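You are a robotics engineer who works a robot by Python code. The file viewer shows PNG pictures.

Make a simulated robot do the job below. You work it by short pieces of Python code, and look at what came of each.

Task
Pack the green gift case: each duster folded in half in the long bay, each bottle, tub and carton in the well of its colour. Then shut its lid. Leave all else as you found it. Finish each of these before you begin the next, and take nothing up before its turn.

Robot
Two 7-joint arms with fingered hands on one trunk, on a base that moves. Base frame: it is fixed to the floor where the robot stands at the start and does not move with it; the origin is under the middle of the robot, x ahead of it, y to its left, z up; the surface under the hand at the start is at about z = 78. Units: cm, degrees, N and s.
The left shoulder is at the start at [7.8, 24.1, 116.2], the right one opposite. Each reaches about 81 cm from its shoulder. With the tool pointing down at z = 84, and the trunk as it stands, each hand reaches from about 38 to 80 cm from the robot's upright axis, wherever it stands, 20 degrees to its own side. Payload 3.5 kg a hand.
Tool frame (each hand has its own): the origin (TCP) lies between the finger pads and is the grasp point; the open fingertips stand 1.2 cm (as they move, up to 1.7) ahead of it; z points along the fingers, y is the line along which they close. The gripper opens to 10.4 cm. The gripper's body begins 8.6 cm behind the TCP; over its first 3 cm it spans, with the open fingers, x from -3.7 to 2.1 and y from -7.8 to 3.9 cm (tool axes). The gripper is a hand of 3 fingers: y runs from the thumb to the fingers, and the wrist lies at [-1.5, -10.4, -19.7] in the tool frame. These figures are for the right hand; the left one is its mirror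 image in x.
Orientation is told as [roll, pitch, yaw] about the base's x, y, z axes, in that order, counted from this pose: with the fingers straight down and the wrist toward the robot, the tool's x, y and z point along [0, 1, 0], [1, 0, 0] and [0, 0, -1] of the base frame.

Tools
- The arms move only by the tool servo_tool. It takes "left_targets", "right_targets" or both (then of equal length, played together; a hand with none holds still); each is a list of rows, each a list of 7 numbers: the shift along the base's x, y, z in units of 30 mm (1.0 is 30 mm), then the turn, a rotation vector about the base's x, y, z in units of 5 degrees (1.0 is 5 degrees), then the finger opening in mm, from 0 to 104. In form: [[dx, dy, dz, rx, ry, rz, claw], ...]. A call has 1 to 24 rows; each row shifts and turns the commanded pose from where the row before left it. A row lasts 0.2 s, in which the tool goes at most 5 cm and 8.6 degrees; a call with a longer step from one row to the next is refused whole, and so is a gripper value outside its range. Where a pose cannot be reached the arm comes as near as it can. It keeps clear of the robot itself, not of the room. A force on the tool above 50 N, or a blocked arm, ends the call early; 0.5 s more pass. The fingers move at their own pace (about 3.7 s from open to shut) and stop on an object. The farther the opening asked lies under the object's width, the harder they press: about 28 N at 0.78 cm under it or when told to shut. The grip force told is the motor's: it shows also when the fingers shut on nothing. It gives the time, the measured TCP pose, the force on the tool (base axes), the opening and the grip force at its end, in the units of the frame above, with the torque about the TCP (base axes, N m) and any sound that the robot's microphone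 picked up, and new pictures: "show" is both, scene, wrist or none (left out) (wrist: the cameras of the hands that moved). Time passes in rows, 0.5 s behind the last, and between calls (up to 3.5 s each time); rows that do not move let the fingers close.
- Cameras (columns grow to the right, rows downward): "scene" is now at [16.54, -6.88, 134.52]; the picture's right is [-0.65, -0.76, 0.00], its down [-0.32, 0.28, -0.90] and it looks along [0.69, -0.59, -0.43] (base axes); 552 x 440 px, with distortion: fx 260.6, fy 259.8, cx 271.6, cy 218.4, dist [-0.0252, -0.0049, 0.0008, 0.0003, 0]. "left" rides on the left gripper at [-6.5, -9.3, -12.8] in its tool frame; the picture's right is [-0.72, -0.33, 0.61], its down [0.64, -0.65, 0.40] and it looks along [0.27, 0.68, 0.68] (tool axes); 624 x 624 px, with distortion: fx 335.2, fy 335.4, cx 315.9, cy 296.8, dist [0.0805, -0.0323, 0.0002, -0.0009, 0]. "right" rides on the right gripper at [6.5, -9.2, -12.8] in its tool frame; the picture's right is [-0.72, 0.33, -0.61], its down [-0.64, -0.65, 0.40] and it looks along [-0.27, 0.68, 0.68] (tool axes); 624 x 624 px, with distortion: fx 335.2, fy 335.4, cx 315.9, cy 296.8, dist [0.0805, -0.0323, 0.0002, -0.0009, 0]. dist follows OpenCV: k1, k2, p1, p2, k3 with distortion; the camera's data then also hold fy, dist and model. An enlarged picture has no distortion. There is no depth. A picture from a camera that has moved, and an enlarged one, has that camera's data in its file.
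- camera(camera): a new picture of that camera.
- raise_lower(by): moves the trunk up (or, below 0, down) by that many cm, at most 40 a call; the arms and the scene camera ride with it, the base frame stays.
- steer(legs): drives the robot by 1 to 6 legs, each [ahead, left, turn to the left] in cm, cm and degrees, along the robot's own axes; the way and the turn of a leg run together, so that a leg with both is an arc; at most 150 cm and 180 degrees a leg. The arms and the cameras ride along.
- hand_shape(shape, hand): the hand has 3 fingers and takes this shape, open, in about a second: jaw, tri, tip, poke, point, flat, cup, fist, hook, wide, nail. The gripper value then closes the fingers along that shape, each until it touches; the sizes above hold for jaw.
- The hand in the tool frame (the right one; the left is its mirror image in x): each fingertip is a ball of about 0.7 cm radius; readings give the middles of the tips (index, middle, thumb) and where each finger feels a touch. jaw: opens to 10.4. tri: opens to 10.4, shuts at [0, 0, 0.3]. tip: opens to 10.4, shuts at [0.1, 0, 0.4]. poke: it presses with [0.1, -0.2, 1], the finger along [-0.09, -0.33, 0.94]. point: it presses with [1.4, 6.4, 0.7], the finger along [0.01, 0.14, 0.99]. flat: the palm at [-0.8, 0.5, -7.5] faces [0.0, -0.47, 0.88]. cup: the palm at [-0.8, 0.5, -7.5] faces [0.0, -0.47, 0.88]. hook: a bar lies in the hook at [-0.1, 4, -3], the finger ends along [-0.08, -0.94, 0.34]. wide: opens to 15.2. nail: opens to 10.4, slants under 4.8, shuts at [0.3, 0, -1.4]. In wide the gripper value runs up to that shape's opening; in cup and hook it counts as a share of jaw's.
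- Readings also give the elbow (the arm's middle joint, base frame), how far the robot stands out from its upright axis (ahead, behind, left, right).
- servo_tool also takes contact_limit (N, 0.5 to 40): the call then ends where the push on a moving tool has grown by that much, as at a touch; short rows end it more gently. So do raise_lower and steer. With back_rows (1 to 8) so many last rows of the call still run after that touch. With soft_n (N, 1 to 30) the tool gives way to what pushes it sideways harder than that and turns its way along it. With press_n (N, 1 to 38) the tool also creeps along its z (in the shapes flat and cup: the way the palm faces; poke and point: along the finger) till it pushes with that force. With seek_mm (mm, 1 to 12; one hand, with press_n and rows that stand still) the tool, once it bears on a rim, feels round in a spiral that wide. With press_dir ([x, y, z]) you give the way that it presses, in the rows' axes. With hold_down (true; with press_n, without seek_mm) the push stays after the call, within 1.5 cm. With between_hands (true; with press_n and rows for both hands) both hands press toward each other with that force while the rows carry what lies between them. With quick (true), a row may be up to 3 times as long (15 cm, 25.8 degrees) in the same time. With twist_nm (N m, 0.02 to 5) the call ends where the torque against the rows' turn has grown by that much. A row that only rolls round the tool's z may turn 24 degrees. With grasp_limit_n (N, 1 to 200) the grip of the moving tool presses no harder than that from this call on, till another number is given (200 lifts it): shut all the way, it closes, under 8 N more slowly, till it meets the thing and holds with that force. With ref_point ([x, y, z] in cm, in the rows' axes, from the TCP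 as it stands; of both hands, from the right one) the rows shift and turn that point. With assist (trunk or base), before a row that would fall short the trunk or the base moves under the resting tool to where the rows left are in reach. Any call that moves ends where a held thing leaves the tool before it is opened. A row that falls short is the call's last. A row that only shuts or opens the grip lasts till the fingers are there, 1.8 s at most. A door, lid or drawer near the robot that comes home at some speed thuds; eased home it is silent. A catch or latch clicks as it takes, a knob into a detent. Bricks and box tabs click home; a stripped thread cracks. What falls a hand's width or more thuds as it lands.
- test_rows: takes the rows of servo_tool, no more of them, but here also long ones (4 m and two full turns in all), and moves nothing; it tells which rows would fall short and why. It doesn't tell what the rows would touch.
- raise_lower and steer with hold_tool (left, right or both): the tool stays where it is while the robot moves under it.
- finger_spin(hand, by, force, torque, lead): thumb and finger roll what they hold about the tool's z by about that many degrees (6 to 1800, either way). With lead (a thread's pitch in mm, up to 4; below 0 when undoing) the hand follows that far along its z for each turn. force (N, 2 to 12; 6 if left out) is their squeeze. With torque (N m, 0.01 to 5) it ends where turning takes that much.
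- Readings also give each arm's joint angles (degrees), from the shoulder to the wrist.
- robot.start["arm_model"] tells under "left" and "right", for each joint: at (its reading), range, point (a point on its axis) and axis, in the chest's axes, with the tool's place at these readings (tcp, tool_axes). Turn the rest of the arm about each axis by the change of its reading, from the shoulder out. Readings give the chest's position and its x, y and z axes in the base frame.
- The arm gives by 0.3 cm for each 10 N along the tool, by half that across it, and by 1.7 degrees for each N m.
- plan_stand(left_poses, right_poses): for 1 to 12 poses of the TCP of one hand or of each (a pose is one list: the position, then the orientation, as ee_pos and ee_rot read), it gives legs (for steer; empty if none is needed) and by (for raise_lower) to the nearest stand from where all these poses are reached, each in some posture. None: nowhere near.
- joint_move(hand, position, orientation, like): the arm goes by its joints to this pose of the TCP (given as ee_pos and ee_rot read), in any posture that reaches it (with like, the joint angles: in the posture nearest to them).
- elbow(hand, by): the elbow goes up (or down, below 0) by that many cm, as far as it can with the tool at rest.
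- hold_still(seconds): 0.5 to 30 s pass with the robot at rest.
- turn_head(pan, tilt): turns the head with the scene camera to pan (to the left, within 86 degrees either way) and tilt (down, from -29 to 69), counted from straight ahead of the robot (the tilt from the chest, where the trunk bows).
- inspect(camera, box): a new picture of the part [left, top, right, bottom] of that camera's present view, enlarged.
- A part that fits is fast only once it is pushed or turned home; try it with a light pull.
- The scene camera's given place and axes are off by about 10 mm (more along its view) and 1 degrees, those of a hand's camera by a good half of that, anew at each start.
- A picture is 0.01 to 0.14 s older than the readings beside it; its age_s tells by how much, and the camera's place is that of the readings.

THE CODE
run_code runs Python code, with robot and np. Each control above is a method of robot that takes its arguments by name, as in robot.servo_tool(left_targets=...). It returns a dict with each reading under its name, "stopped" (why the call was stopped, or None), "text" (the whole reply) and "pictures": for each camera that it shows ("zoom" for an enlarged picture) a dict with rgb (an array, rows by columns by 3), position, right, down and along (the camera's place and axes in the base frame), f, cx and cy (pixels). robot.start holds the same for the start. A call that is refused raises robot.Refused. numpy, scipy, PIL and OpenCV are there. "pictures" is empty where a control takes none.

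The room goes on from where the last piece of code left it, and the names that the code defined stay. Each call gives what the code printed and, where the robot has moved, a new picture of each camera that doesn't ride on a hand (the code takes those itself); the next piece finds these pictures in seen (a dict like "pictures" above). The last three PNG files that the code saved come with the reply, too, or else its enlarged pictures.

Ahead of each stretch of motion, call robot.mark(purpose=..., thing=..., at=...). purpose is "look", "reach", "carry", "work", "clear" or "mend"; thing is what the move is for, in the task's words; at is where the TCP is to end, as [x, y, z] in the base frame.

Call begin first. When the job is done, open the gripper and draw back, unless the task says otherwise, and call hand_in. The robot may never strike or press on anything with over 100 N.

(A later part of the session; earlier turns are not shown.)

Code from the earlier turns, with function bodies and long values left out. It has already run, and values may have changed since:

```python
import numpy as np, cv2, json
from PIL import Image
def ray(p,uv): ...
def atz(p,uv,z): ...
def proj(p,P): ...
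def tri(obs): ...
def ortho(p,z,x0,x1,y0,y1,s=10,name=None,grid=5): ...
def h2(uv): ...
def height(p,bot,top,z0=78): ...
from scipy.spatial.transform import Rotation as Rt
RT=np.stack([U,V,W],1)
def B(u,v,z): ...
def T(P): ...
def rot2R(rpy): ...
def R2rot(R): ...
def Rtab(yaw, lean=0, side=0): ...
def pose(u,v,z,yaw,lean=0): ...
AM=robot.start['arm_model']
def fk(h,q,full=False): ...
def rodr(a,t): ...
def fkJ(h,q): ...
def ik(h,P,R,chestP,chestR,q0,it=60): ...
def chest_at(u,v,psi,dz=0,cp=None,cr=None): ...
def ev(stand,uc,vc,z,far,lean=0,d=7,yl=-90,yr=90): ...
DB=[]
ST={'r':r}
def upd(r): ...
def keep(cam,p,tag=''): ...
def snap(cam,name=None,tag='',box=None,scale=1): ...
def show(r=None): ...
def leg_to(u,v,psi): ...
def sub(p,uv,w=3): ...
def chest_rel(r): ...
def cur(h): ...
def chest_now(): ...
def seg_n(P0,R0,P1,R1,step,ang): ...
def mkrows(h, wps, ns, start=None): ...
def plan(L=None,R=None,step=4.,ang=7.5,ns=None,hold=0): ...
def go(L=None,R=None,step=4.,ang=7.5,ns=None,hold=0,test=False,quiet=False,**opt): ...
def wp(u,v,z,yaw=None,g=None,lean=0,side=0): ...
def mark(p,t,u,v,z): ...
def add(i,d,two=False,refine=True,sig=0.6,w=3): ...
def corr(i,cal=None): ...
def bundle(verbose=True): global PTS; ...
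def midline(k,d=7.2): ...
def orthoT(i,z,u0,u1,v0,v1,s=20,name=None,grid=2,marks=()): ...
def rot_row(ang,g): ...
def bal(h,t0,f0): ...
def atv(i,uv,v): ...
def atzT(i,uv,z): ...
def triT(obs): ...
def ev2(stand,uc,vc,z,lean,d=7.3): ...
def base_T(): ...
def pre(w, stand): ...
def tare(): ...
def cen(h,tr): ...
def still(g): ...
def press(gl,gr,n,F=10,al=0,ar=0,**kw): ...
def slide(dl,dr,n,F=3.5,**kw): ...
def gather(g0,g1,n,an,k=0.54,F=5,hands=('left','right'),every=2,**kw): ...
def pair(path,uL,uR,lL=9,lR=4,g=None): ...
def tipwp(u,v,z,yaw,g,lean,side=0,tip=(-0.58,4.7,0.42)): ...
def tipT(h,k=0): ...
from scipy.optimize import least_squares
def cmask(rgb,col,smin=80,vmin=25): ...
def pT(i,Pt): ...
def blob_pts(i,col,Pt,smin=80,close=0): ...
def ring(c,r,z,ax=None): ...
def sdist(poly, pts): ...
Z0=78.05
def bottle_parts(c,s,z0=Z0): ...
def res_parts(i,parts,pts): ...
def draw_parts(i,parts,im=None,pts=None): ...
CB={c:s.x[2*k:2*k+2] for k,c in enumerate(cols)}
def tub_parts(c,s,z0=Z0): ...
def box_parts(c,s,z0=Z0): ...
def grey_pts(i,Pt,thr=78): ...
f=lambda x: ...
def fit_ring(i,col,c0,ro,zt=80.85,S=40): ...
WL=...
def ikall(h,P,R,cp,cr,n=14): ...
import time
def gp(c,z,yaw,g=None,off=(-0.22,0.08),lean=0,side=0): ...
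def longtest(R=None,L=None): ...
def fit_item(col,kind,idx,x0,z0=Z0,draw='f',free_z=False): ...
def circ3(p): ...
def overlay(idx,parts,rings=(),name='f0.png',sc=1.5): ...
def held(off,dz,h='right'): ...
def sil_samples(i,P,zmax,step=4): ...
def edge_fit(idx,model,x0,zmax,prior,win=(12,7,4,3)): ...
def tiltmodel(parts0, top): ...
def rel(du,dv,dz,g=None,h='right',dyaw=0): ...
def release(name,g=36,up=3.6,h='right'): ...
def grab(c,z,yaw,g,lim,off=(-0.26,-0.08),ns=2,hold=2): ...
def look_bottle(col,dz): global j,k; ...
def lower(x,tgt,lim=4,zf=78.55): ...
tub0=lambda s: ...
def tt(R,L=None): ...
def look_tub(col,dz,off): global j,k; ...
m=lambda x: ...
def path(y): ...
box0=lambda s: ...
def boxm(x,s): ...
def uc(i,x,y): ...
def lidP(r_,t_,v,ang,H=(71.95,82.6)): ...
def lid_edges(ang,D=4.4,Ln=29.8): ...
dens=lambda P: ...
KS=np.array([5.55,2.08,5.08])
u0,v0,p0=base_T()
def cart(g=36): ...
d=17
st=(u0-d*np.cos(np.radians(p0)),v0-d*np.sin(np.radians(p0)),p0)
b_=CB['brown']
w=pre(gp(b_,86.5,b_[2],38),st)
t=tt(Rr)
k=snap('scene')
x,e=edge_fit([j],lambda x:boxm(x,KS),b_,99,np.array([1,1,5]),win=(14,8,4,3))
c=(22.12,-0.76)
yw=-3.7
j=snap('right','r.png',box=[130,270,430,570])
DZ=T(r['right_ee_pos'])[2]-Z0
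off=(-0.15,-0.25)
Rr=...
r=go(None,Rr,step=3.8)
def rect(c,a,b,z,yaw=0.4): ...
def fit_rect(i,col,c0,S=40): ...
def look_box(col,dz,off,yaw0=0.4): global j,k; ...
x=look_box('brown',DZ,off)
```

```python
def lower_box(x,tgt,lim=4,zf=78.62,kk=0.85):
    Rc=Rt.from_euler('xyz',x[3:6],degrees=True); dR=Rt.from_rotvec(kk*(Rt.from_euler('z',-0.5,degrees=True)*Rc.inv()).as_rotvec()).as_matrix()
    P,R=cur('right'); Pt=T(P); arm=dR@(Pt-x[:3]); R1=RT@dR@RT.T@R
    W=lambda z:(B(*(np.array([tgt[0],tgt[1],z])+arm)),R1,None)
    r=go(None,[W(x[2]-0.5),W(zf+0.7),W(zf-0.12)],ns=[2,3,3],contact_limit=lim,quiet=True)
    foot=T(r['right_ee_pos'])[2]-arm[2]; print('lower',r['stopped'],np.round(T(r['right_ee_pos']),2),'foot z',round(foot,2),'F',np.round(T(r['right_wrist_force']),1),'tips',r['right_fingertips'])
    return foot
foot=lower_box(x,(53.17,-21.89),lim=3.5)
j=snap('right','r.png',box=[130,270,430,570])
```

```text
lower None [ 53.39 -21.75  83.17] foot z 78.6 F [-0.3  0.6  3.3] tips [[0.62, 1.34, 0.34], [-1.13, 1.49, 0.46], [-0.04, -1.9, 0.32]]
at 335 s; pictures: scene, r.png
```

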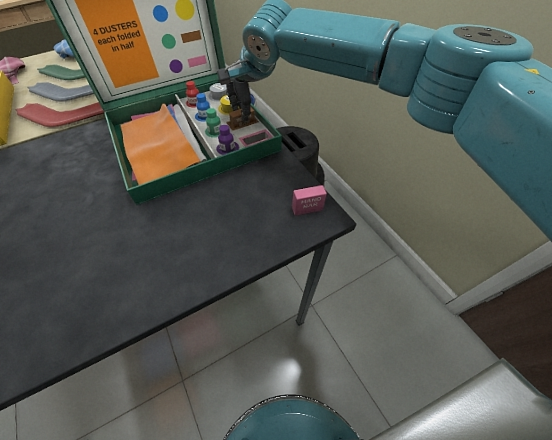

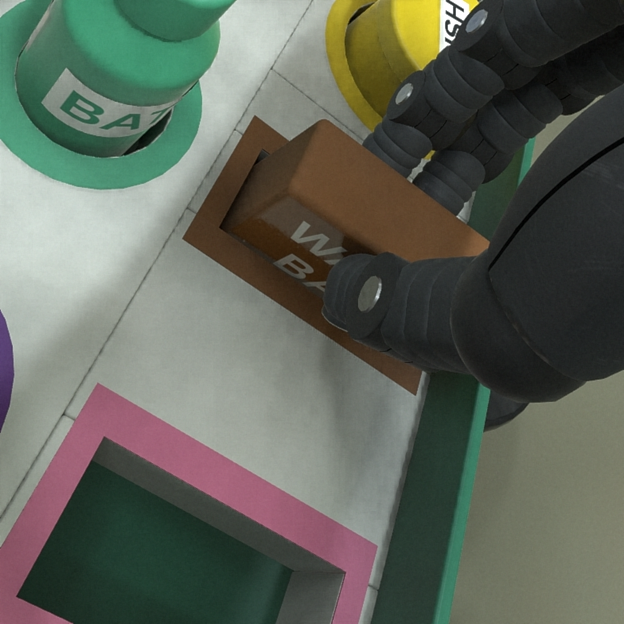

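```python
r=release('brown carton',g=32,up=3.8)
p_=CB['pink']
Rr=[gp((32,-21.8),87.5,-12,38),gp(p_,85.8,p_[2],38)]
t=tt(Rr+[gp(p_,82.7,p_[2],36)]); print(t); assert 'every' in t
mark('reach','pink carton',p_[0],p_[1],82.7)
r=go(None,Rr,step=4.2)
j=snap('right',box=[130,270,430,570])
x,e=edge_fit([j],lambda x:boxm(x,KS),p_,99,np.array([1,1,5]),win=(14,8,4,3)); print(np.round(x,2),e,p_)
overlay([j],[boxm(x,KS)],sc=1.2)
```

```text
every row is in reach
t 338.5 stopped: None | base [-19.8   5. ] -7.4 chest [-10.3   4.2 106.4]
  left [29.76 33.33 96.98] rpy [  0.3   0.2 -79.9] F [-0.1 -1.1  0.4] gap 3.04 grip 0.1 q [97, 80, -59, 106, 120, -85, -42]
  right [ 24.88 -21.43  85.77] rpy [  0.   -0.3 -16.9] F [-0.   0.7  1.1] gap 3.74 grip 0.1 q [109, 57, -95, 139, 52, -89, 93]
  > right joints allow a turn about the tool's z of: [80.0, -250.0]
[ 24.93 -21.68 -16.47] 0.7369731127623544 [ 24.82076973 -21.72836021 -16.65280727]
at 338 s; pictures: scene, f0.png
```

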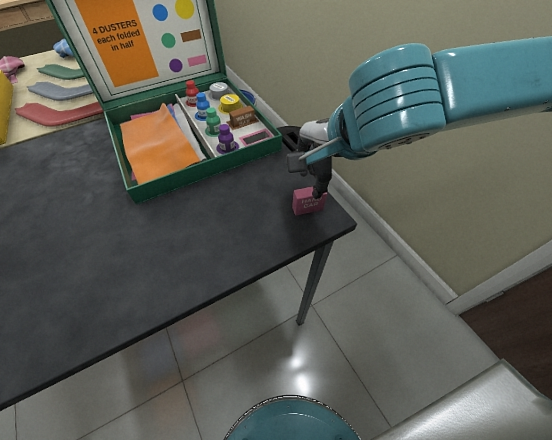

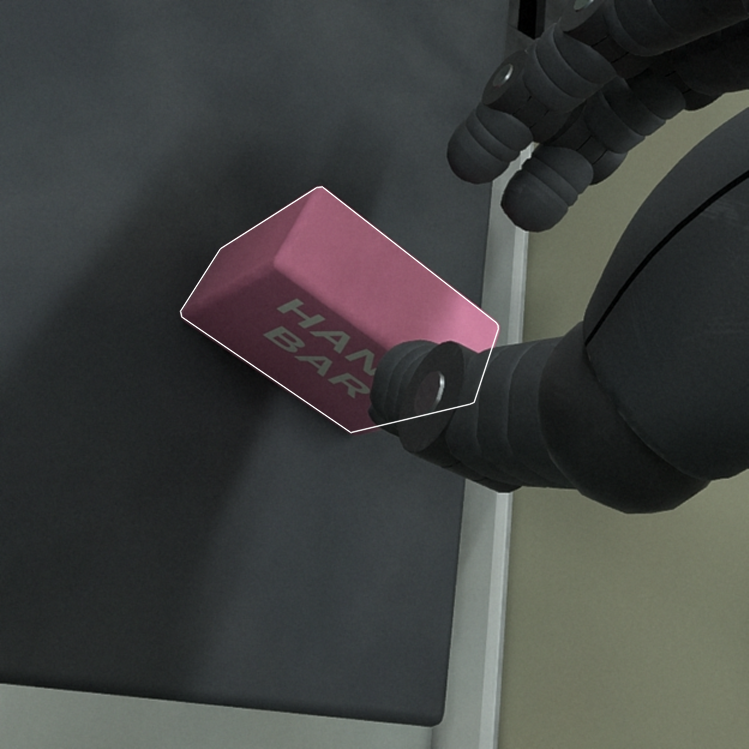

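```python
c=(24.88,-21.7); yw=-16.55
r=grab(c,82.75,yw,34,5,off=(-0.15,-0.12),hold=3)
assert len(r.get('right_touch') or [])>=3
DZ=T(r['right_ee_pos'])[2]-Z0; off=(-0.15,-0.25)
mark('carry','pink carton',*WL['pink'],83.3)
Rr=[gp(c,86,yw,0,off),gp((28.5,-21.7),88.8,-14,0,off),gp((45.3,-21.8),88.6,-1.3,0,off),gp(WL['pink'],86.65,-1.2,0,off)]
r=go(None,Rr,step=3.8); print(r['right_fingertips'])
x=look_box('pink',DZ,off,-0.5)
```

```text
grab None [ 25.03 -21.6   82.75] gap 1.72 grip 4.9 tips [[0.62, 1.39, 0.29], [-1.11, 1.53, 0.36], [-0.04, -1.79, 0.33]] touch [[0.76, 0.86, 0.36], [-1.11, 0.85, 0.38], [0.04, -1.29, 0.27]] F [-0.2  0.7  1.1]
t 343.3 stopped: None | base [-19.8   5. ] -7.4 chest [-10.4   4.2 106.5]
  left [29.73 33.32 97.04] rpy [  0.4   0.2 -79.9] F [-0.4 -0.3  0.2] gap 3.04 grip 0.0 q [97, 80, -59, 106, 120, -85, -42]
  right [ 46.24 -21.63  86.69] rpy [-0.3  0.4 -1.2] F [-0.8  0.8  0.5] gap 1.72 grip 4.9 q [107, 35, -92, 82, 65, -63, 47]
  > right_touch: [[0.65, 1.01, 0.37], [-1.09, 0.89, 0.42], [0.0, -1.26, 0.29]]
  > right joints allow a turn about the tool's z of: [90.0, -70.0]
[[0.55, 1.45, 0.4], [-1.11, 1.53, 0.36], [-0.04, -1.79, 0.33]]
pred [ 45.96 -21.8   81.99] fit [ 45.97 -21.82  82.02  -1.46   2.66  -2.06] 0.48 well (46.0, -21.8) [(array([ 46.05, -21.82,  -0.5 ]), 822), (array([ 46.24, -21.76,  -0.4 ]), 622)]
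at 343 s; pictures: scene, f0.png
```

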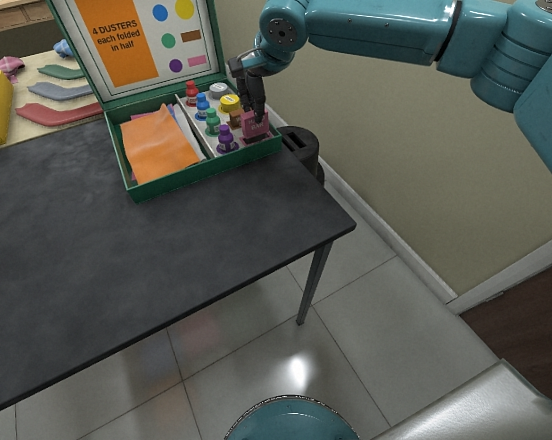

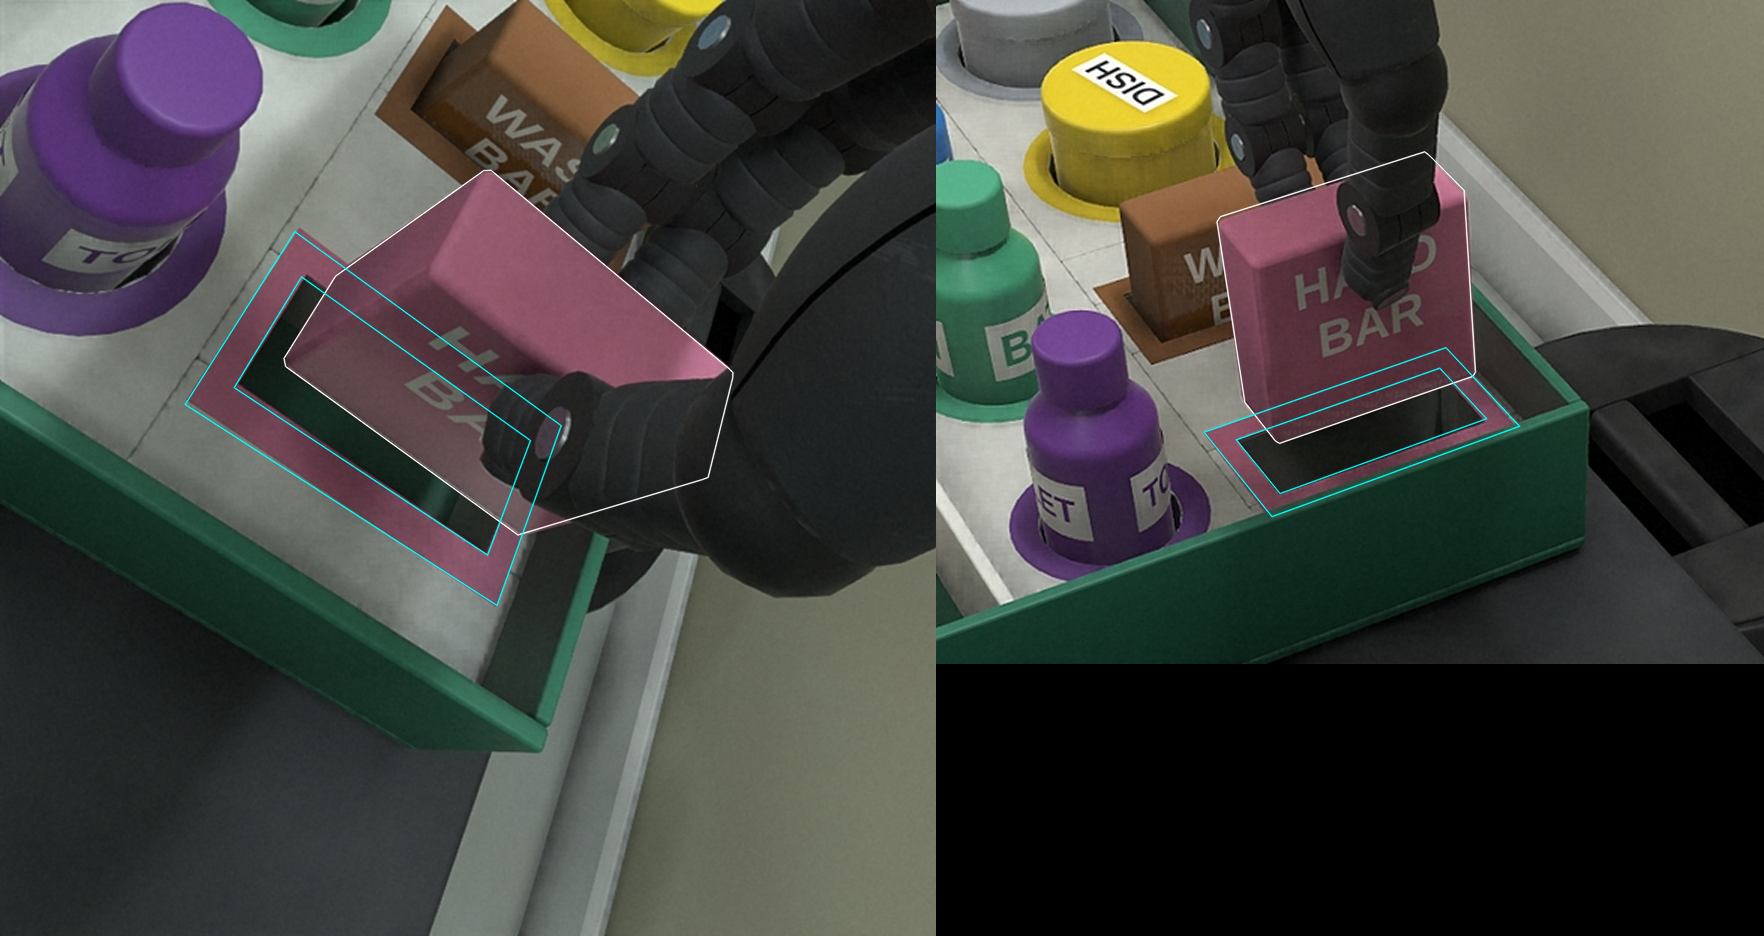

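```python
foot=lower_box(x,(46.02,-21.81),lim=3.5,zf=78.63)
assert foot<78.9
r=release('pink carton',g=30,up=5.5); show()
j=snap('right','r.png'); k=snap('scene','s.png',box=[90,60,300,215]); l=snap('left','l.png')
```

```text
lower None [ 46.15 -21.71  83.22] foot z 78.54 F [-0.1  0.5  1.5] tips [[0.63, 1.37, 0.42], [-1.11, 1.53, 0.36], [-0.07, -1.81, 0.3]]
t 347.4 stopped: None | base [-19.8   5. ] -7.4 chest [-10.4   4.2 106.5]
  left [29.73 33.33 97.02] rpy [  0.4   0.2 -79.9] F [-0.5 -0.6 -0.2] gap 3.04 grip 0.1 q [97, 80, -59, 106, 120, -85, -42]
  right [ 46.11 -21.77  88.65] rpy [ 1.1 -1.7  0.2] F [-0.6  0.9  0.3] gap 3.04 grip 0.1 q [108, 38, -90, 84, 66, -62, 46]
  > right joints allow a turn about the tool's z of: [100.0, -80.0]
at 347 s; pictures: scene, r.png, s.png, l.png
```

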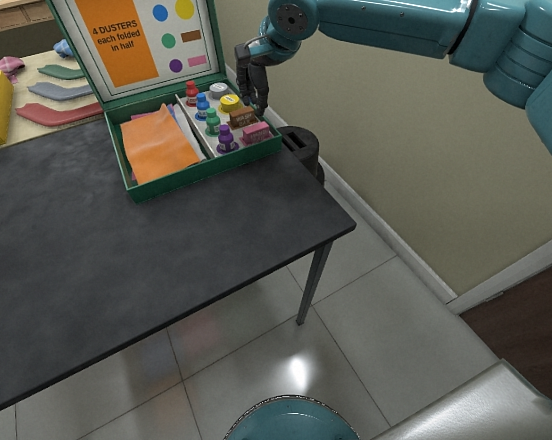

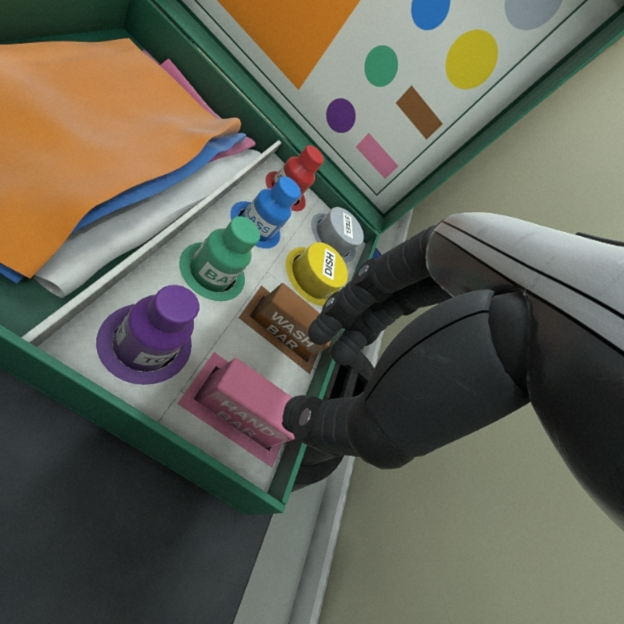

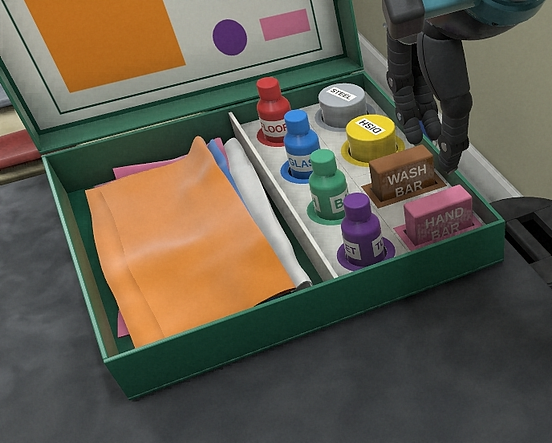

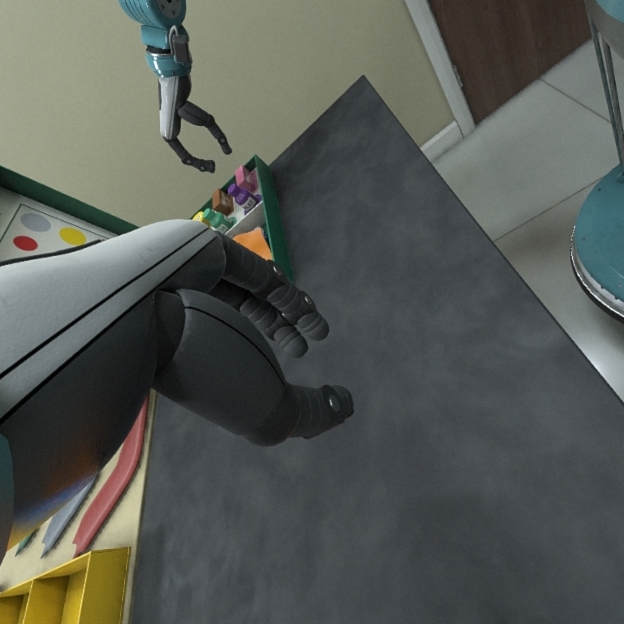

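```python
cand=[]
for i,e in enumerate(DB):
    p=corr(i); H,W=p['rgb'].shape[:2]; uv=proj(p,np.array([B(76,6.9,104),B(73,6.9,86)]))
    pos=T(p['position'])
    if pos[1]>12 and (uv>5).all() and (uv[:,0]<W-5).all() and (uv[:,1]<H-5).all(): cand.append((i,e['cam'],np.round(pos).tolist(),round(p['f'])))
print(cand)
def orthoV(i,v,u0,u1,z0,z1,s=20):
    p=corr(i); us=np.arange(u0,u1,1/s); zs=np.arange(z1,z0,-1/s); Z,U=np.meshgrid(zs,us,indexing='ij')
    uv=proj(p,np.stack([U.ravel(),np.full(U.size,v),Z.ravel()],1)@RT.T).reshape(*U.shape,2).astype(np.float32)
    im=cv2.remap(np.ascontiguousarray(p['rgb']),uv[...,0],uv[...,1],cv2.INTER_CUBIC).copy(); im=(255*(im/255.)**0.65).astype(np.uint8)
    for z in range(int(np.ceil(z0/2))*2,int(z1)+1,2):
        cv2.putText(im,str(z),(2,int((z1-z)*s)+4),0,0.35,(255,60,0),1)
        for u in range(int(np.ceil(u0/2))*2,int(u1)+1,2): cv2.circle(im,(int(round((u-u0)*s)),int(round((z1-z)*s))),1,(255,60,0),-1)
    for u in range(int(np.ceil(u0/2))*2,int(u1)+1,2): cv2.putText(im,str(u),(int((u-u0)*s)-6,10),0,0.35,(255,60,0),1)
    return im
ii=[c[0] for c in cand]; ii=ii[::max(1,len(ii)//3)][:3]
Image.fromarray(np.hstack([orthoV(147,6.85,66,86,76,118),orthoV(147,-26.1,66,86,76,118)]+[orthoV(i,6.85,66,86,76,118) for i in ii[:2]])).save('o.png'); print(ii)
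```

```text
[(7, 'scene', [9.0, 20.0, 128.0], 261), (8, 'left', [29.0, 18.0, 126.0], 335), (41, 'left', [48.0, 46.0, 104.0], 335), (59, 'scene', [19.0, 16.0, 118.0], 261), (128, 'left', [61.0, 62.0, 95.0], 335), (147, 'left', [57.0, 60.0, 104.0], 335)]
[7, 41, 128]
at 347 s; pictures: o.png
```

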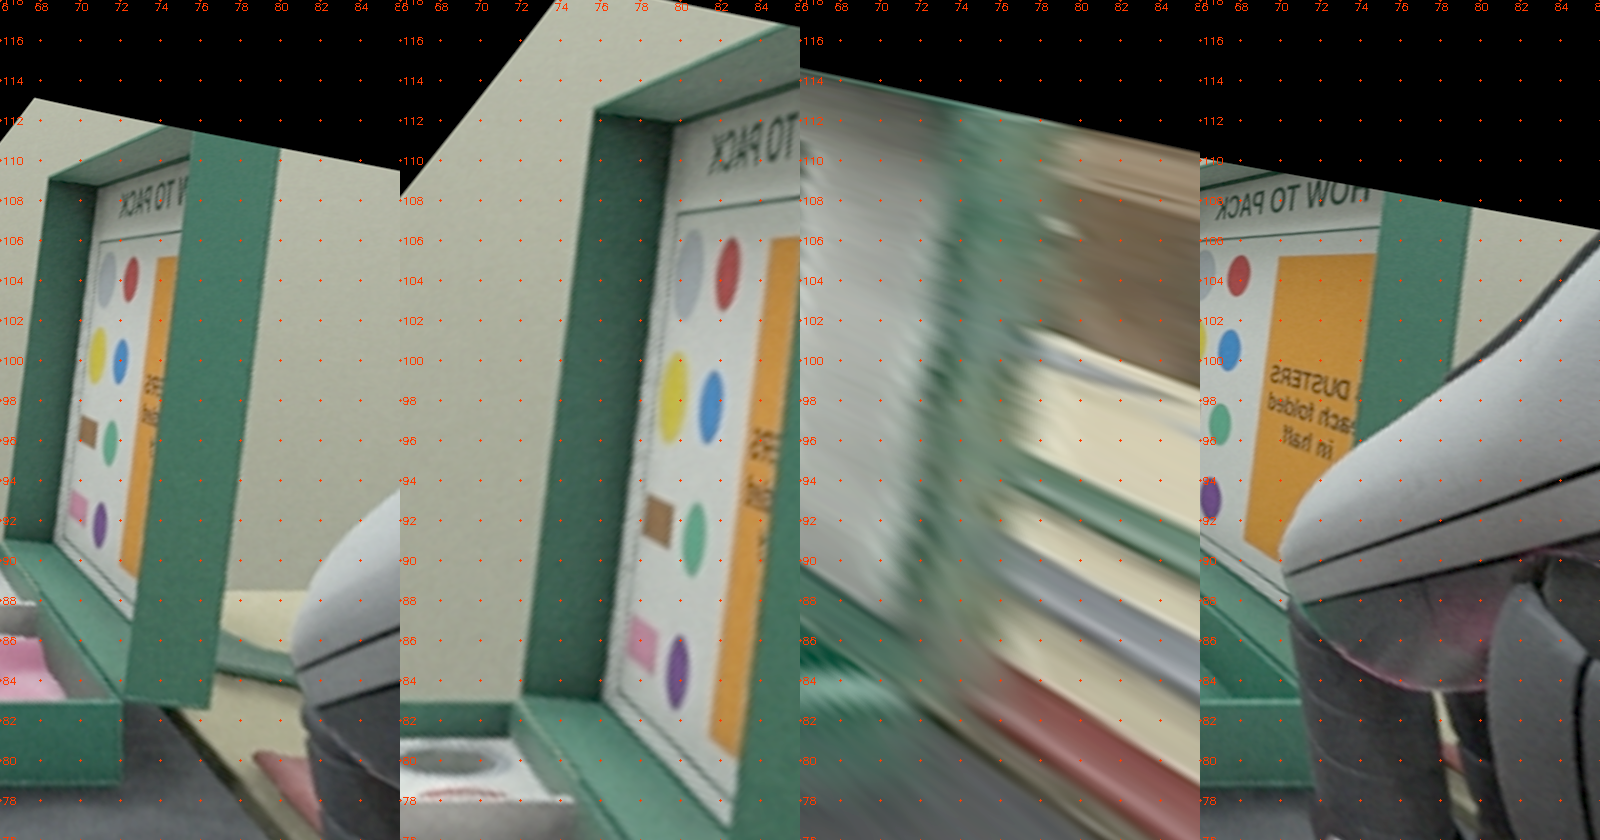

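```python
ip=snap('left',box=[120,40,280,200])
P,R=cur('right'); p=corr(ip); s=40; ys=np.arange(-12,8,1/s); zs=np.arange(-16,3,1/s); Z,Y=np.meshgrid(zs,ys,indexing='ij')
X3=P+np.stack([np.zeros(Y.size),Y.ravel(),Z.ravel()],1)@R.T; uv=proj(p,X3).reshape(*Y.shape,2).astype(np.float32)
im=cv2.remap(np.ascontiguousarray(p['rgb']),uv[...,0],uv[...,1],cv2.INTER_CUBIC).copy(); im=(255*(im/255.)**0.7).astype(np.uint8)
for z in range(-16,3):
    cv2.putText(im,str(z),(2,int((z+16)*s)+4),0,0.4,(255,60,0),1)
    for y in range(-12,8): cv2.circle(im,(int((y+12)*s),int((z+16)*s)),1,(255,60,0),-1)
for y in range(-12,8): cv2.putText(im,str(y),(int((y+12)*s)-6,10),0,0.4,(255,60,0),1)
Image.fromarray(im).save('o.png'); print(ST['r']['right_fingertips'],T(p['position']))
print([ (np.round(DB[i]['st']['chest position'],1).tolist(),np.round(DB[i]['st']['chest axes'][0],3).tolist(),DB[i]['st']['robot x, y, heading'],DB[i]['st'].get('stands out')) for i in(0,1,7,9)])
```

```text
[[0.58, 2.18, 0.43], [-1.12, 2.2, 0.44], [-0.01, -2.32, 0.25]] [ 21.08379574  41.78268573 110.75237455]
[([5.8, -0.0, 116.6], [0.987, 0.0, -0.162], [-0.07, 0.11, -0.0], [55.0, 24.0, 37.0, 60.0]), ([5.8, -0.0, 116.6], [0.987, 0.0, -0.162], [-0.07, 0.11, -0.0], [55.0, 24.0, 37.0, 60.0]), ([5.6, 22.8, 116.6], [0.933, -0.322, -0.162], [-0.01, 24.61, -18.7], [55.0, 24.0, 37.0, 60.0]), ([5.6, 22.8, 116.6], [0.933, -0.322, -0.162], [-0.01, 24.61, -18.7], [55.0, 24.0, 37.0, 60.0])]
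at 347 s; pictures: o.png
```

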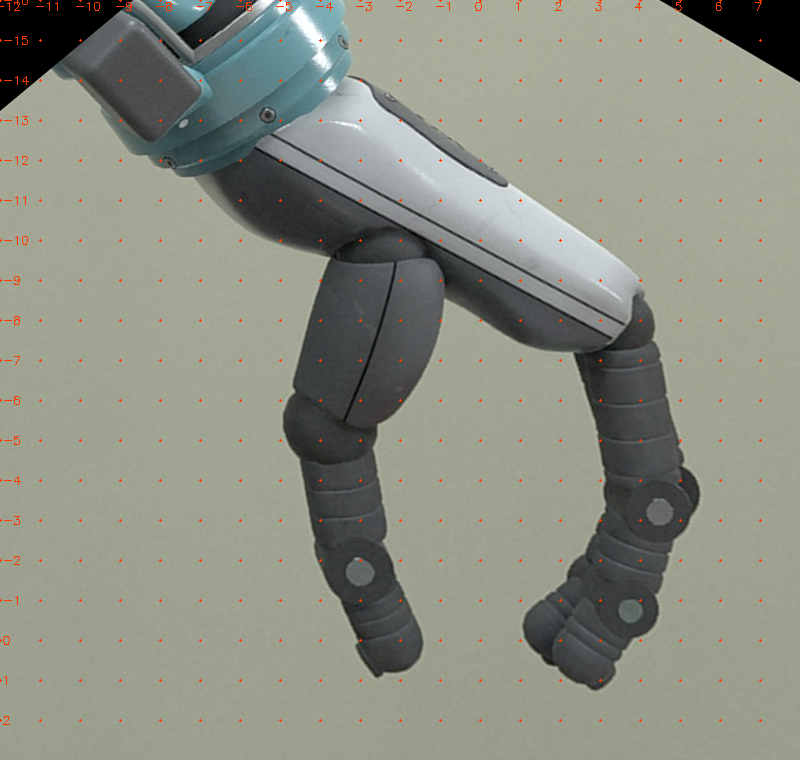

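```python
HG=np.array([72.0,82.7]); VT=-9.9
def lidpose(th,lam,g=20,r_=30.7,t_=3.0,beta=0,v=VT):
    # thumb ball at (r_,t_) of a lid opened by th ; hand lean lam ; beta about lid normal
    a=np.radians(th); en=np.array([np.sin(a),0,np.cos(a)])
    Rm=RT@Rt.from_rotvec(np.radians(beta)*en).as_matrix()@RT.T@Rtab(0,lam)
    th_ball=lidP(r_,t_,v,th,HG); return (B(*th_ball)-Rm@np.array([0,-(g/20+0.8),0.27]),Rm,g)
lamf=lambda th:float(np.interp(th,[0,20,40,60,80,97],[42,31,19,7,-4,-7]))
THS=[95,88,80,70,60,50,40,30,20,10,0]
def chest_model(u,v,psi,z):
    bow=max(0,15.5-0.62*(z-106.5)); x=max(0.,9.7*bow/15.5)
    Rz=Rt.from_euler('z',psi-19,degrees=True).as_matrix(); return B(u,v,z)+Rz@np.array([x,0,0]),Rz@Rt.from_euler('y',bow,degrees=True).as_matrix()
rg=np.array(AM['right']['range']); res=[]
for z in(122,128,134,140):
  for u in(-2,2):
    for v in(-2,6):
      for psi in(25,40,55):
        cp,cr=chest_model(u,v,psi,z); q=np.array([105,30,-85,60,80,-65,20.]); ok=True; mg=99; qs=[]
        for th in THS:
            w=lidpose(th,lamf(th)); q,e,pts=ik('right',w[0],w[1],cp,cr,q,it=50); qs.append(q)
            if e>0.1: ok=False; break
            mg=min(mg,(q-rg[:,0]).min(),(rg[:,1]-q).min())
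        res.append((z,u,v,psi,ok,round(mg),th,np.round(qs[0]).astype(int).tolist(),np.round(qs[-1]).astype(int).tolist()))
for x in res:
    if x[4] or x[6]<95: print(x)
```

```text
(122, -2, -2, 40, False, 3, 40, [111, 57, -90, 49, 72, -79, 31], [108, 88, -99, 142, 45, -97, 91])
(122, -2, -2, 55, False, 11, 50, [115, 84, -86, 66, 65, -86, 32], [118, 120, -90, 142, 54, -96, 68])
(122, -2, 6, 40, False, 2, 40, [112, 66, -89, 50, 73, -79, 23], [114, 116, -99, 142, 49, -78, 65])
(122, -2, 6, 55, False, 13, 50, [116, 91, -82, 63, 64, -86, 21], [122, 139, -86, 142, 57, -88, 48])
(122, 2, -2, 25, False, 7, 40, [109, 34, -90, 41, 76, -77, 33], [105, 61, -100, 142, 42, -102, 103])
(122, 2, -2, 40, False, 10, 50, [112, 65, -90, 68, 71, -83, 41], [113, 90, -93, 142, 56, -100, 86])
(122, 2, -2, 55, False, 2, 50, [116, 91, -86, 81, 65, -91, 39], [122, 118, -88, 142, 63, -103, 67])
(122, 2, 6, 25, False, 3, 40, [109, 45, -89, 47, 76, -77, 27], [107, 84, -98, 142, 46, -86, 83])
(122, 2, 6, 40, False, 9, 50, [113, 74, -88, 69, 71, -83, 32], [116, 112, -91, 142, 59, -89, 65])
(122, 2, 6, 55, False, 5, 50, [116, 99, -81, 78, 65, -91, 28], [126, 142, -81, 142, 66, -94, 43])
(128, -2, -2, 40, False, 7, 40, [100, 53, -92, 43, 75, -70, 31], [92, 84, -108, 142, 23, -92, 104])
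(128, -2, -2, 55, False, 12, 50, [105, 84, -92, 64, 69, -75, 36], [103, 117, -101, 142, 39, -85, 81])
(128, -2, 6, 40, False, 5, 40, [101, 63, -91, 46, 76, -69, 24], [96, 110, -110, 142, 23, -70, 87])
(128, -2, 6, 55, False, 13, 50, [107, 91, -91, 63, 70, -75, 26], [108, 139, -100, 142, 42, -73, 61])
(128, 2, -2, 25, False, 2, 30, [98, 28, -91, 30, 77, -69, 28], [82, 52, -116, 142, 6, -110, 119])
(128, 2, -2, 40, False, 12, 50, [102, 63, -93, 64, 71, -74, 43], [99, 88, -101, 142, 39, -92, 95])
(128, 2, -2, 55, False, 3, 50, [106, 91, -92, 80, 67, -79, 44], [107, 116, -101, 142, 48, -90, 78])
(128, 2, 6, 25, False, 7, 40, [99, 41, -90, 39, 78, -69, 25], [90, 81, -106, 142, 22, -82, 96])
(128, 2, 6, 40, False, 11, 50, [103, 73, -92, 66, 73, -73, 35], [101, 110, -100, 142, 42, -78, 77])
(128, 2, 6, 55, False, 4, 50, [107, 99, -90, 79, 68, -79, 33], [125, 145, -100, 142, 50, -84, 45])
(134, -2, -2, 40, True, 2, 0, [91, 50, -93, 36, 77, -62, 31], [22, 46, -101, 103, -40, -113, 134])
(134, -2, -2, 55, False, 2, 40, [96, 82, -97, 62, 73, -65, 40], [87, 104, -128, 142, 2, -85, 116])
(134, -2, 6, 40, True, 2, 0, [91, 60, -93, 41, 80, -61, 24], [21, 55, -108, 105, -41, -113, 145])
(134, -2, 6, 55, False, 3, 40, [98, 90, -98, 61, 76, -63, 30], [101, 141, -132, 142, -1, -58, 87])
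(134, 2, -2, 40, False, 4, 40, [93, 61, -95, 61, 72, -66, 45], [77, 76, -114, 142, 8, -98, 118])
(134, 2, -2, 55, False, 5, 50, [97, 89, -98, 78, 68, -68, 49], [93, 111, -113, 142, 27, -81, 97])
(134, 2, 6, 25, True, 3, 0, [90, 36, -91, 30, 80, -61, 22], [37, 44, -124, 104, -40, -112, 140])
(134, 2, 6, 40, False, 14, 50, [93, 71, -95, 63, 74, -63, 37], [87, 105, -109, 142, 21, -73, 94])
(134, 2, 6, 55, False, 6, 50, [99, 98, -98, 78, 70, -66, 38], [98, 139, -114, 142, 28, -61, 73])
(140, -2, -2, 40, True, 2, 0, [84, 48, -93, 33, 79, -55, 31], [30, 35, -118, 86, -25, -112, 151])
(140, -2, -2, 55, True, 2, 0, [88, 80, -101, 61, 76, -54, 43], [0, 43, -83, 89, -41, -112, 147])
(140, -2, 6, 40, True, 2, 0, [84, 58, -94, 38, 83, -53, 24], [29, 42, -126, 88, -25, -113, 161])
(140, -2, 6, 55, True, 2, 0, [91, 89, -105, 60, 81, -51, 33], [-6, 49, -87, 88, -40, -112, 158])
(140, 2, -2, 40, True, 2, 0, [86, 60, -97, 59, 71, -58, 48], [16, 36, -101, 87, -40, -112, 141])
(140, 2, -2, 55, False, 9, 50, [90, 88, -102, 77, 68, -58, 53], [82, 104, -124, 142, 6, -81, 116])
(140, 2, 6, 25, True, 9, 0, [84, 34, -90, 26, 81, -55, 21], [30, 37, -120, 87, -39, -106, 147])
(140, 2, 6, 40, True, 2, 0, [86, 69, -97, 62, 75, -55, 40], [13, 44, -106, 89, -41, -113, 151])
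(140, 2, 6, 55, False, 10, 50, [93, 97, -104, 76, 72, -54, 42], [94, 133, -132, 142, 2, -63, 94])
at 347 s; pictures: none, as the robot has not moved
```

```python
def ik_m(h,P,R,cp,cr,q0):
    # ik with a gentle push away from limits
    q,e,pts=ik(h,P,R,cp,cr,q0,it=50)
    if e>0.1: return q,e,pts
    for _ in range(3):
        p,r,_p,J=fkJ(h,q); n=np.linalg.svd(J)[2][-1]
        cost=lambda q:(1/(np.minimum(q-rg[:,0],rg[:,1]-q).clip(.5))**2).sum()
        s=min((-3,0,3),key=lambda s:cost(q+s*n))
        if s==0: break
        q2,e2,pts2=ik(h,P,R,cp,cr,q+s*n,it=10)
        if e2<0.1: q,e,pts=q2,e2,pts2
    return q,e,pts
res=[]; t0=time.time()
for z in(126,133,140):
  for (u,v,psi) in((1,6,28),(1,0,32),(-1,6,38),(1,12,35),(1,-2,42),(-2,0,45)):
    cp,cr=chest_model(u,v,psi,z)
    for b0,b1,th1 in((0,0,0),(0,30,40),(0,50,40),(15,50,30),(0,70,20)):
        q=np.array([100,45,-90,50,80,-65,20.]); ok=True; mg=99; qs=[]; wr=[]
        for th in THS:
            w=lidpose(th,lamf(th),beta=float(np.interp(th,[th1,90],[b1,b0]))); q,e,pts=ik_m('right',w[0],w[1],cp,cr,q); qs.append(q); wr.append(T(pts[5]))
            if e>0.1: ok=False; break
            if th<95: mg=min(mg,(q-rg[:,0]).min(),(rg[:,1]-q).min())
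        if ok: res.append((round(mg),z,u,v,psi,b0,b1,np.round(qs[0]).astype(int).tolist(),np.round(qs[6]).astype(int).tolist(),np.round(qs[-1]).astype(int).tolist()))
for x in sorted(res,key=lambda x:-x[0])[:25]: print(x)
print(time.time()-t0)
```

```text
(38, 140, 1, 12, 35, 0, 50, [80, 62, -87, 47, 79, -54, 24], [27, 98, -96, 100, 68, 50, 38], [-5, 61, -82, 69, 73, 75, -8])
(38, 140, 1, 12, 35, 0, 70, [80, 62, -87, 47, 79, -54, 24], [27, 98, -96, 100, 68, 50, 38], [-3, 59, -76, 55, 46, 75, 9])
(35, 140, 1, 6, 28, 0, 50, [82, 38, -85, 27, 77, -56, 21], [14, 88, -66, 105, 69, 30, 32], [-9, 54, -58, 76, 57, 52, -9])
(35, 140, 1, 6, 28, 0, 70, [82, 38, -85, 27, 77, -56, 21], [14, 88, -66, 105, 69, 30, 32], [-2, 54, -57, 64, 24, 57, 16])
(33, 140, 1, 6, 28, 15, 50, [78, 43, -77, 27, 89, -52, 14], [15, 90, -67, 110, 88, 27, 13], [-8, 55, -60, 76, 57, 53, -9])
(27, 133, -1, 6, 38, 0, 50, [89, 58, -86, 43, 75, -64, 26], [55, 109, -106, 115, 66, 30, 39], [24, 72, -115, 96, 90, 78, -23])
(27, 133, -1, 6, 38, 0, 70, [89, 58, -86, 43, 75, -64, 26], [55, 109, -106, 115, 66, 30, 39], [18, 74, -102, 85, 64, 69, -6])
(24, 133, 1, 6, 28, 0, 70, [90, 40, -85, 31, 75, -64, 21], [81, 99, -120, 115, 55, 17, 47], [34, 70, -111, 86, 58, 61, -3])
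(24, 133, -1, 6, 38, 15, 50, [85, 63, -80, 43, 88, -59, 22], [46, 110, -99, 120, 86, 28, 21], [11, 73, -99, 96, 86, 74, -22])
(23, 140, 1, 6, 28, 0, 30, [82, 38, -85, 27, 77, -56, 21], [18, 90, -68, 121, -43, -33, 144], [-5, 52, -70, 84, -91, -64, 148])
(19, 126, 1, 6, 28, 0, 70, [100, 46, -85, 43, 73, -73, 25], [48, 110, -80, 125, 59, 18, 51], [12, 85, -80, 104, 51, 52, -3])
(18, 140, 1, 0, 32, 0, 30, [82, 41, -87, 37, 73, -57, 33], [12, 86, -61, 126, -32, -41, 133], [-9, 46, -62, 86, -89, -62, 139])
(18, 140, 1, 0, 32, 0, 50, [82, 41, -87, 37, 73, -57, 33], [-34, 52, 10, 111, -72, 12, 150], [-28, 9, 14, 81, -46, 40, 49])
(18, 140, 1, 0, 32, 0, 70, [82, 41, -87, 37, 73, -57, 33], [-34, 52, 10, 111, -72, 12, 150], [-22, 25, 3, 71, -43, 53, 51])
(17, 140, -2, 0, 45, 0, 30, [81, 63, -89, 47, 75, -56, 35], [55, 100, -114, 126, -46, -46, 153], [12, 53, -104, 86, -64, -92, 150])
(15, 126, 1, 6, 28, 0, 50, [100, 46, -85, 43, 73, -73, 25], [48, 110, -80, 125, 59, 18, 51], [26, 83, -102, 114, 83, 61, -29])
(14, 126, 1, 6, 28, 15, 50, [97, 52, -78, 44, 83, -68, 25], [69, 112, -94, 130, 78, 4, 30], [34, 83, -110, 114, 83, 62, -29])
(14, 126, -2, 0, 45, 0, 70, [102, 68, -86, 55, 70, -76, 32], [71, 127, -105, 130, 64, 16, 44], [49, 87, -133, 108, 72, 70, -18])
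(13, 140, -1, 6, 38, 0, 30, [81, 57, -87, 41, 77, -55, 27], [66, 102, -122, 122, -54, -35, 156], [19, 54, -116, 83, -66, -92, 156])
(13, 140, 1, -2, 42, 0, 30, [82, 62, -90, 57, 69, -59, 45], [32, 94, -92, 131, -41, -52, 147], [-4, 49, -79, 88, -76, -81, 140])
(12, 133, 1, 6, 28, 0, 30, [90, 40, -85, 31, 75, -64, 21], [51, 100, -90, 131, -23, -27, 128], [10, 65, -91, 104, -78, -73, 140])
(12, 133, 1, 6, 28, 0, 50, [90, 40, -85, 31, 75, -64, 21], [81, 99, -120, 115, 55, 17, 47], [41, 67, -128, 97, 90, 72, -24])
(12, 140, 1, 6, 28, 0, 0, [82, 38, -85, 27, 77, -56, 21], [23, 75, -63, 132, -6, -77, 103], [-12, 38, -56, 87, -74, -78, 129])
(12, 140, 1, 0, 32, 0, 0, [82, 41, -87, 37, 73, -57, 33], [27, 68, -66, 132, -6, -88, 103], [-7, 33, -61, 86, -70, -84, 125])
(10, 140, -1, 6, 38, 0, 0, [81, 57, -87, 41, 77, -55, 27], [22, 89, -72, 134, -8, -76, 120], [-12, 43, -63, 88, -64, -90, 136])
2.913994312286377
at 347 s; pictures: none, as the robot has not moved
```

```python
mark('reach','lid of the gift case',80,VT,113)
r=upd(robot.raise_lower(by=32)); show()
print(r['chest axes'],r['stands out'],r['trunk travel left (down, up)'])
k=snap('scene'); l=snap('left','l.png'); j=snap('right','r.png')
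```

```text
t 352.1 stopped: None | base [-19.8   5. ] -7.4 chest [-18.9   5.3 138.6]
  left [ 29.76  33.35 128.98] rpy [  0.4   0.2 -79.9] F [-0.1 -1.  -0.4] gap 3.04 grip 0.2 q [69, 56, -33, 85, 101, -100, -45]
  right [ 46.17 -21.75 120.57] rpy [ 0.9 -2.   0.2] F [-0.2  0.7  0.5] gap 3.04 grip 0.1 q [79, 16, -53, 48, 48, -68, 17]
[[0.8954, -0.4443, -0.0285], [0.4445, 0.8958, 0.0001], [0.0255, -0.0127, 0.9996]] [75.0, 24.0, 55.0, 38.0] [-48.0, 27.4]
at 352 s; pictures: scene, l.png, r.png
```

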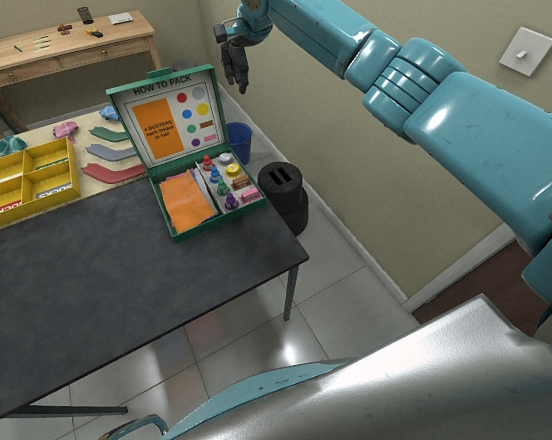

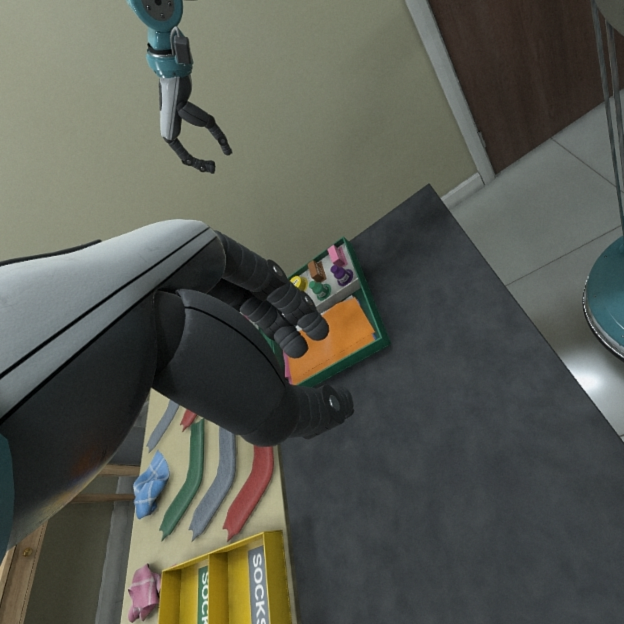

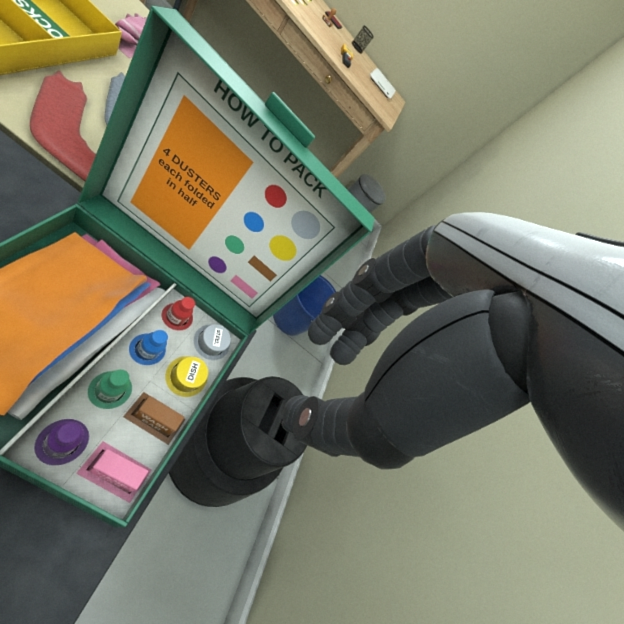

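```python
iT=snap('right',box=[235,65,345,175]); iT2=snap('scene',box=[125,45,217,119])
def tab_edges(th,r0=29.7,r1=31.3,t0=3.85,t1=4.3,v0=-6.45,v1=-13.35):
    f=lambda r_,t_,v:lidP(r_,t_,v,th,HG)
    return [np.array([f(r0,t0,v0),f(r1,t0,v0),f(r1,t0,v1),f(r0,t0,v1)]),np.array([f(r1,t0,v0),f(r1,t1,v0),f(r1,t1,v1),f(r1,t0,v1)]),np.array([f(r0,0,6.8),f(r0,t1,6.8),f(r0,t1,-26.3),f(r0,0,-26.3)])]
overlay([iT,iT2],[],[dens(e) for e in tab_edges(96.9)],sc=1.4)
def arc(b1=55,th1=40,ths=(97,90,80,70,60,50,40,30,20,10,-1)):
    return [lidpose(th,lamf(th),beta=float(np.interp(th,[th1,90],[b1,0]))) for th in ths]
hov=lidpose(97,-7,r_=33.7,t_=2.2)
u0,v0,p0=base_T(); here=cur('right')
for st in((-2,8,38),(-2,12,42),(-2,4,42),(-1,10,36),(-2,8,46)):
  for b1 in(45,65):
    W=[pre(w,st) for w in [hov]+arc(b1)]
    print(st,b1,tt(W))
```

```text
(-2, 8, 38) 45 every row is in reach
(-2, 8, 38) 65 every row is in reach
(-2, 12, 42) 45 every row is in reach
(-2, 12, 42) 65 every row is in reach
(-2, 4, 42) 45 every row is in reach
(-2, 4, 42) 65 every row is in reach
(-1, 10, 36) 45 every row is in reach
(-1, 10, 36) 65 every row is in reach
(-2, 8, 46) 45 every row is in reach
(-2, 8, 46) 65 every row is in reach
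at 352 s; pictures: scene, f0.png
```

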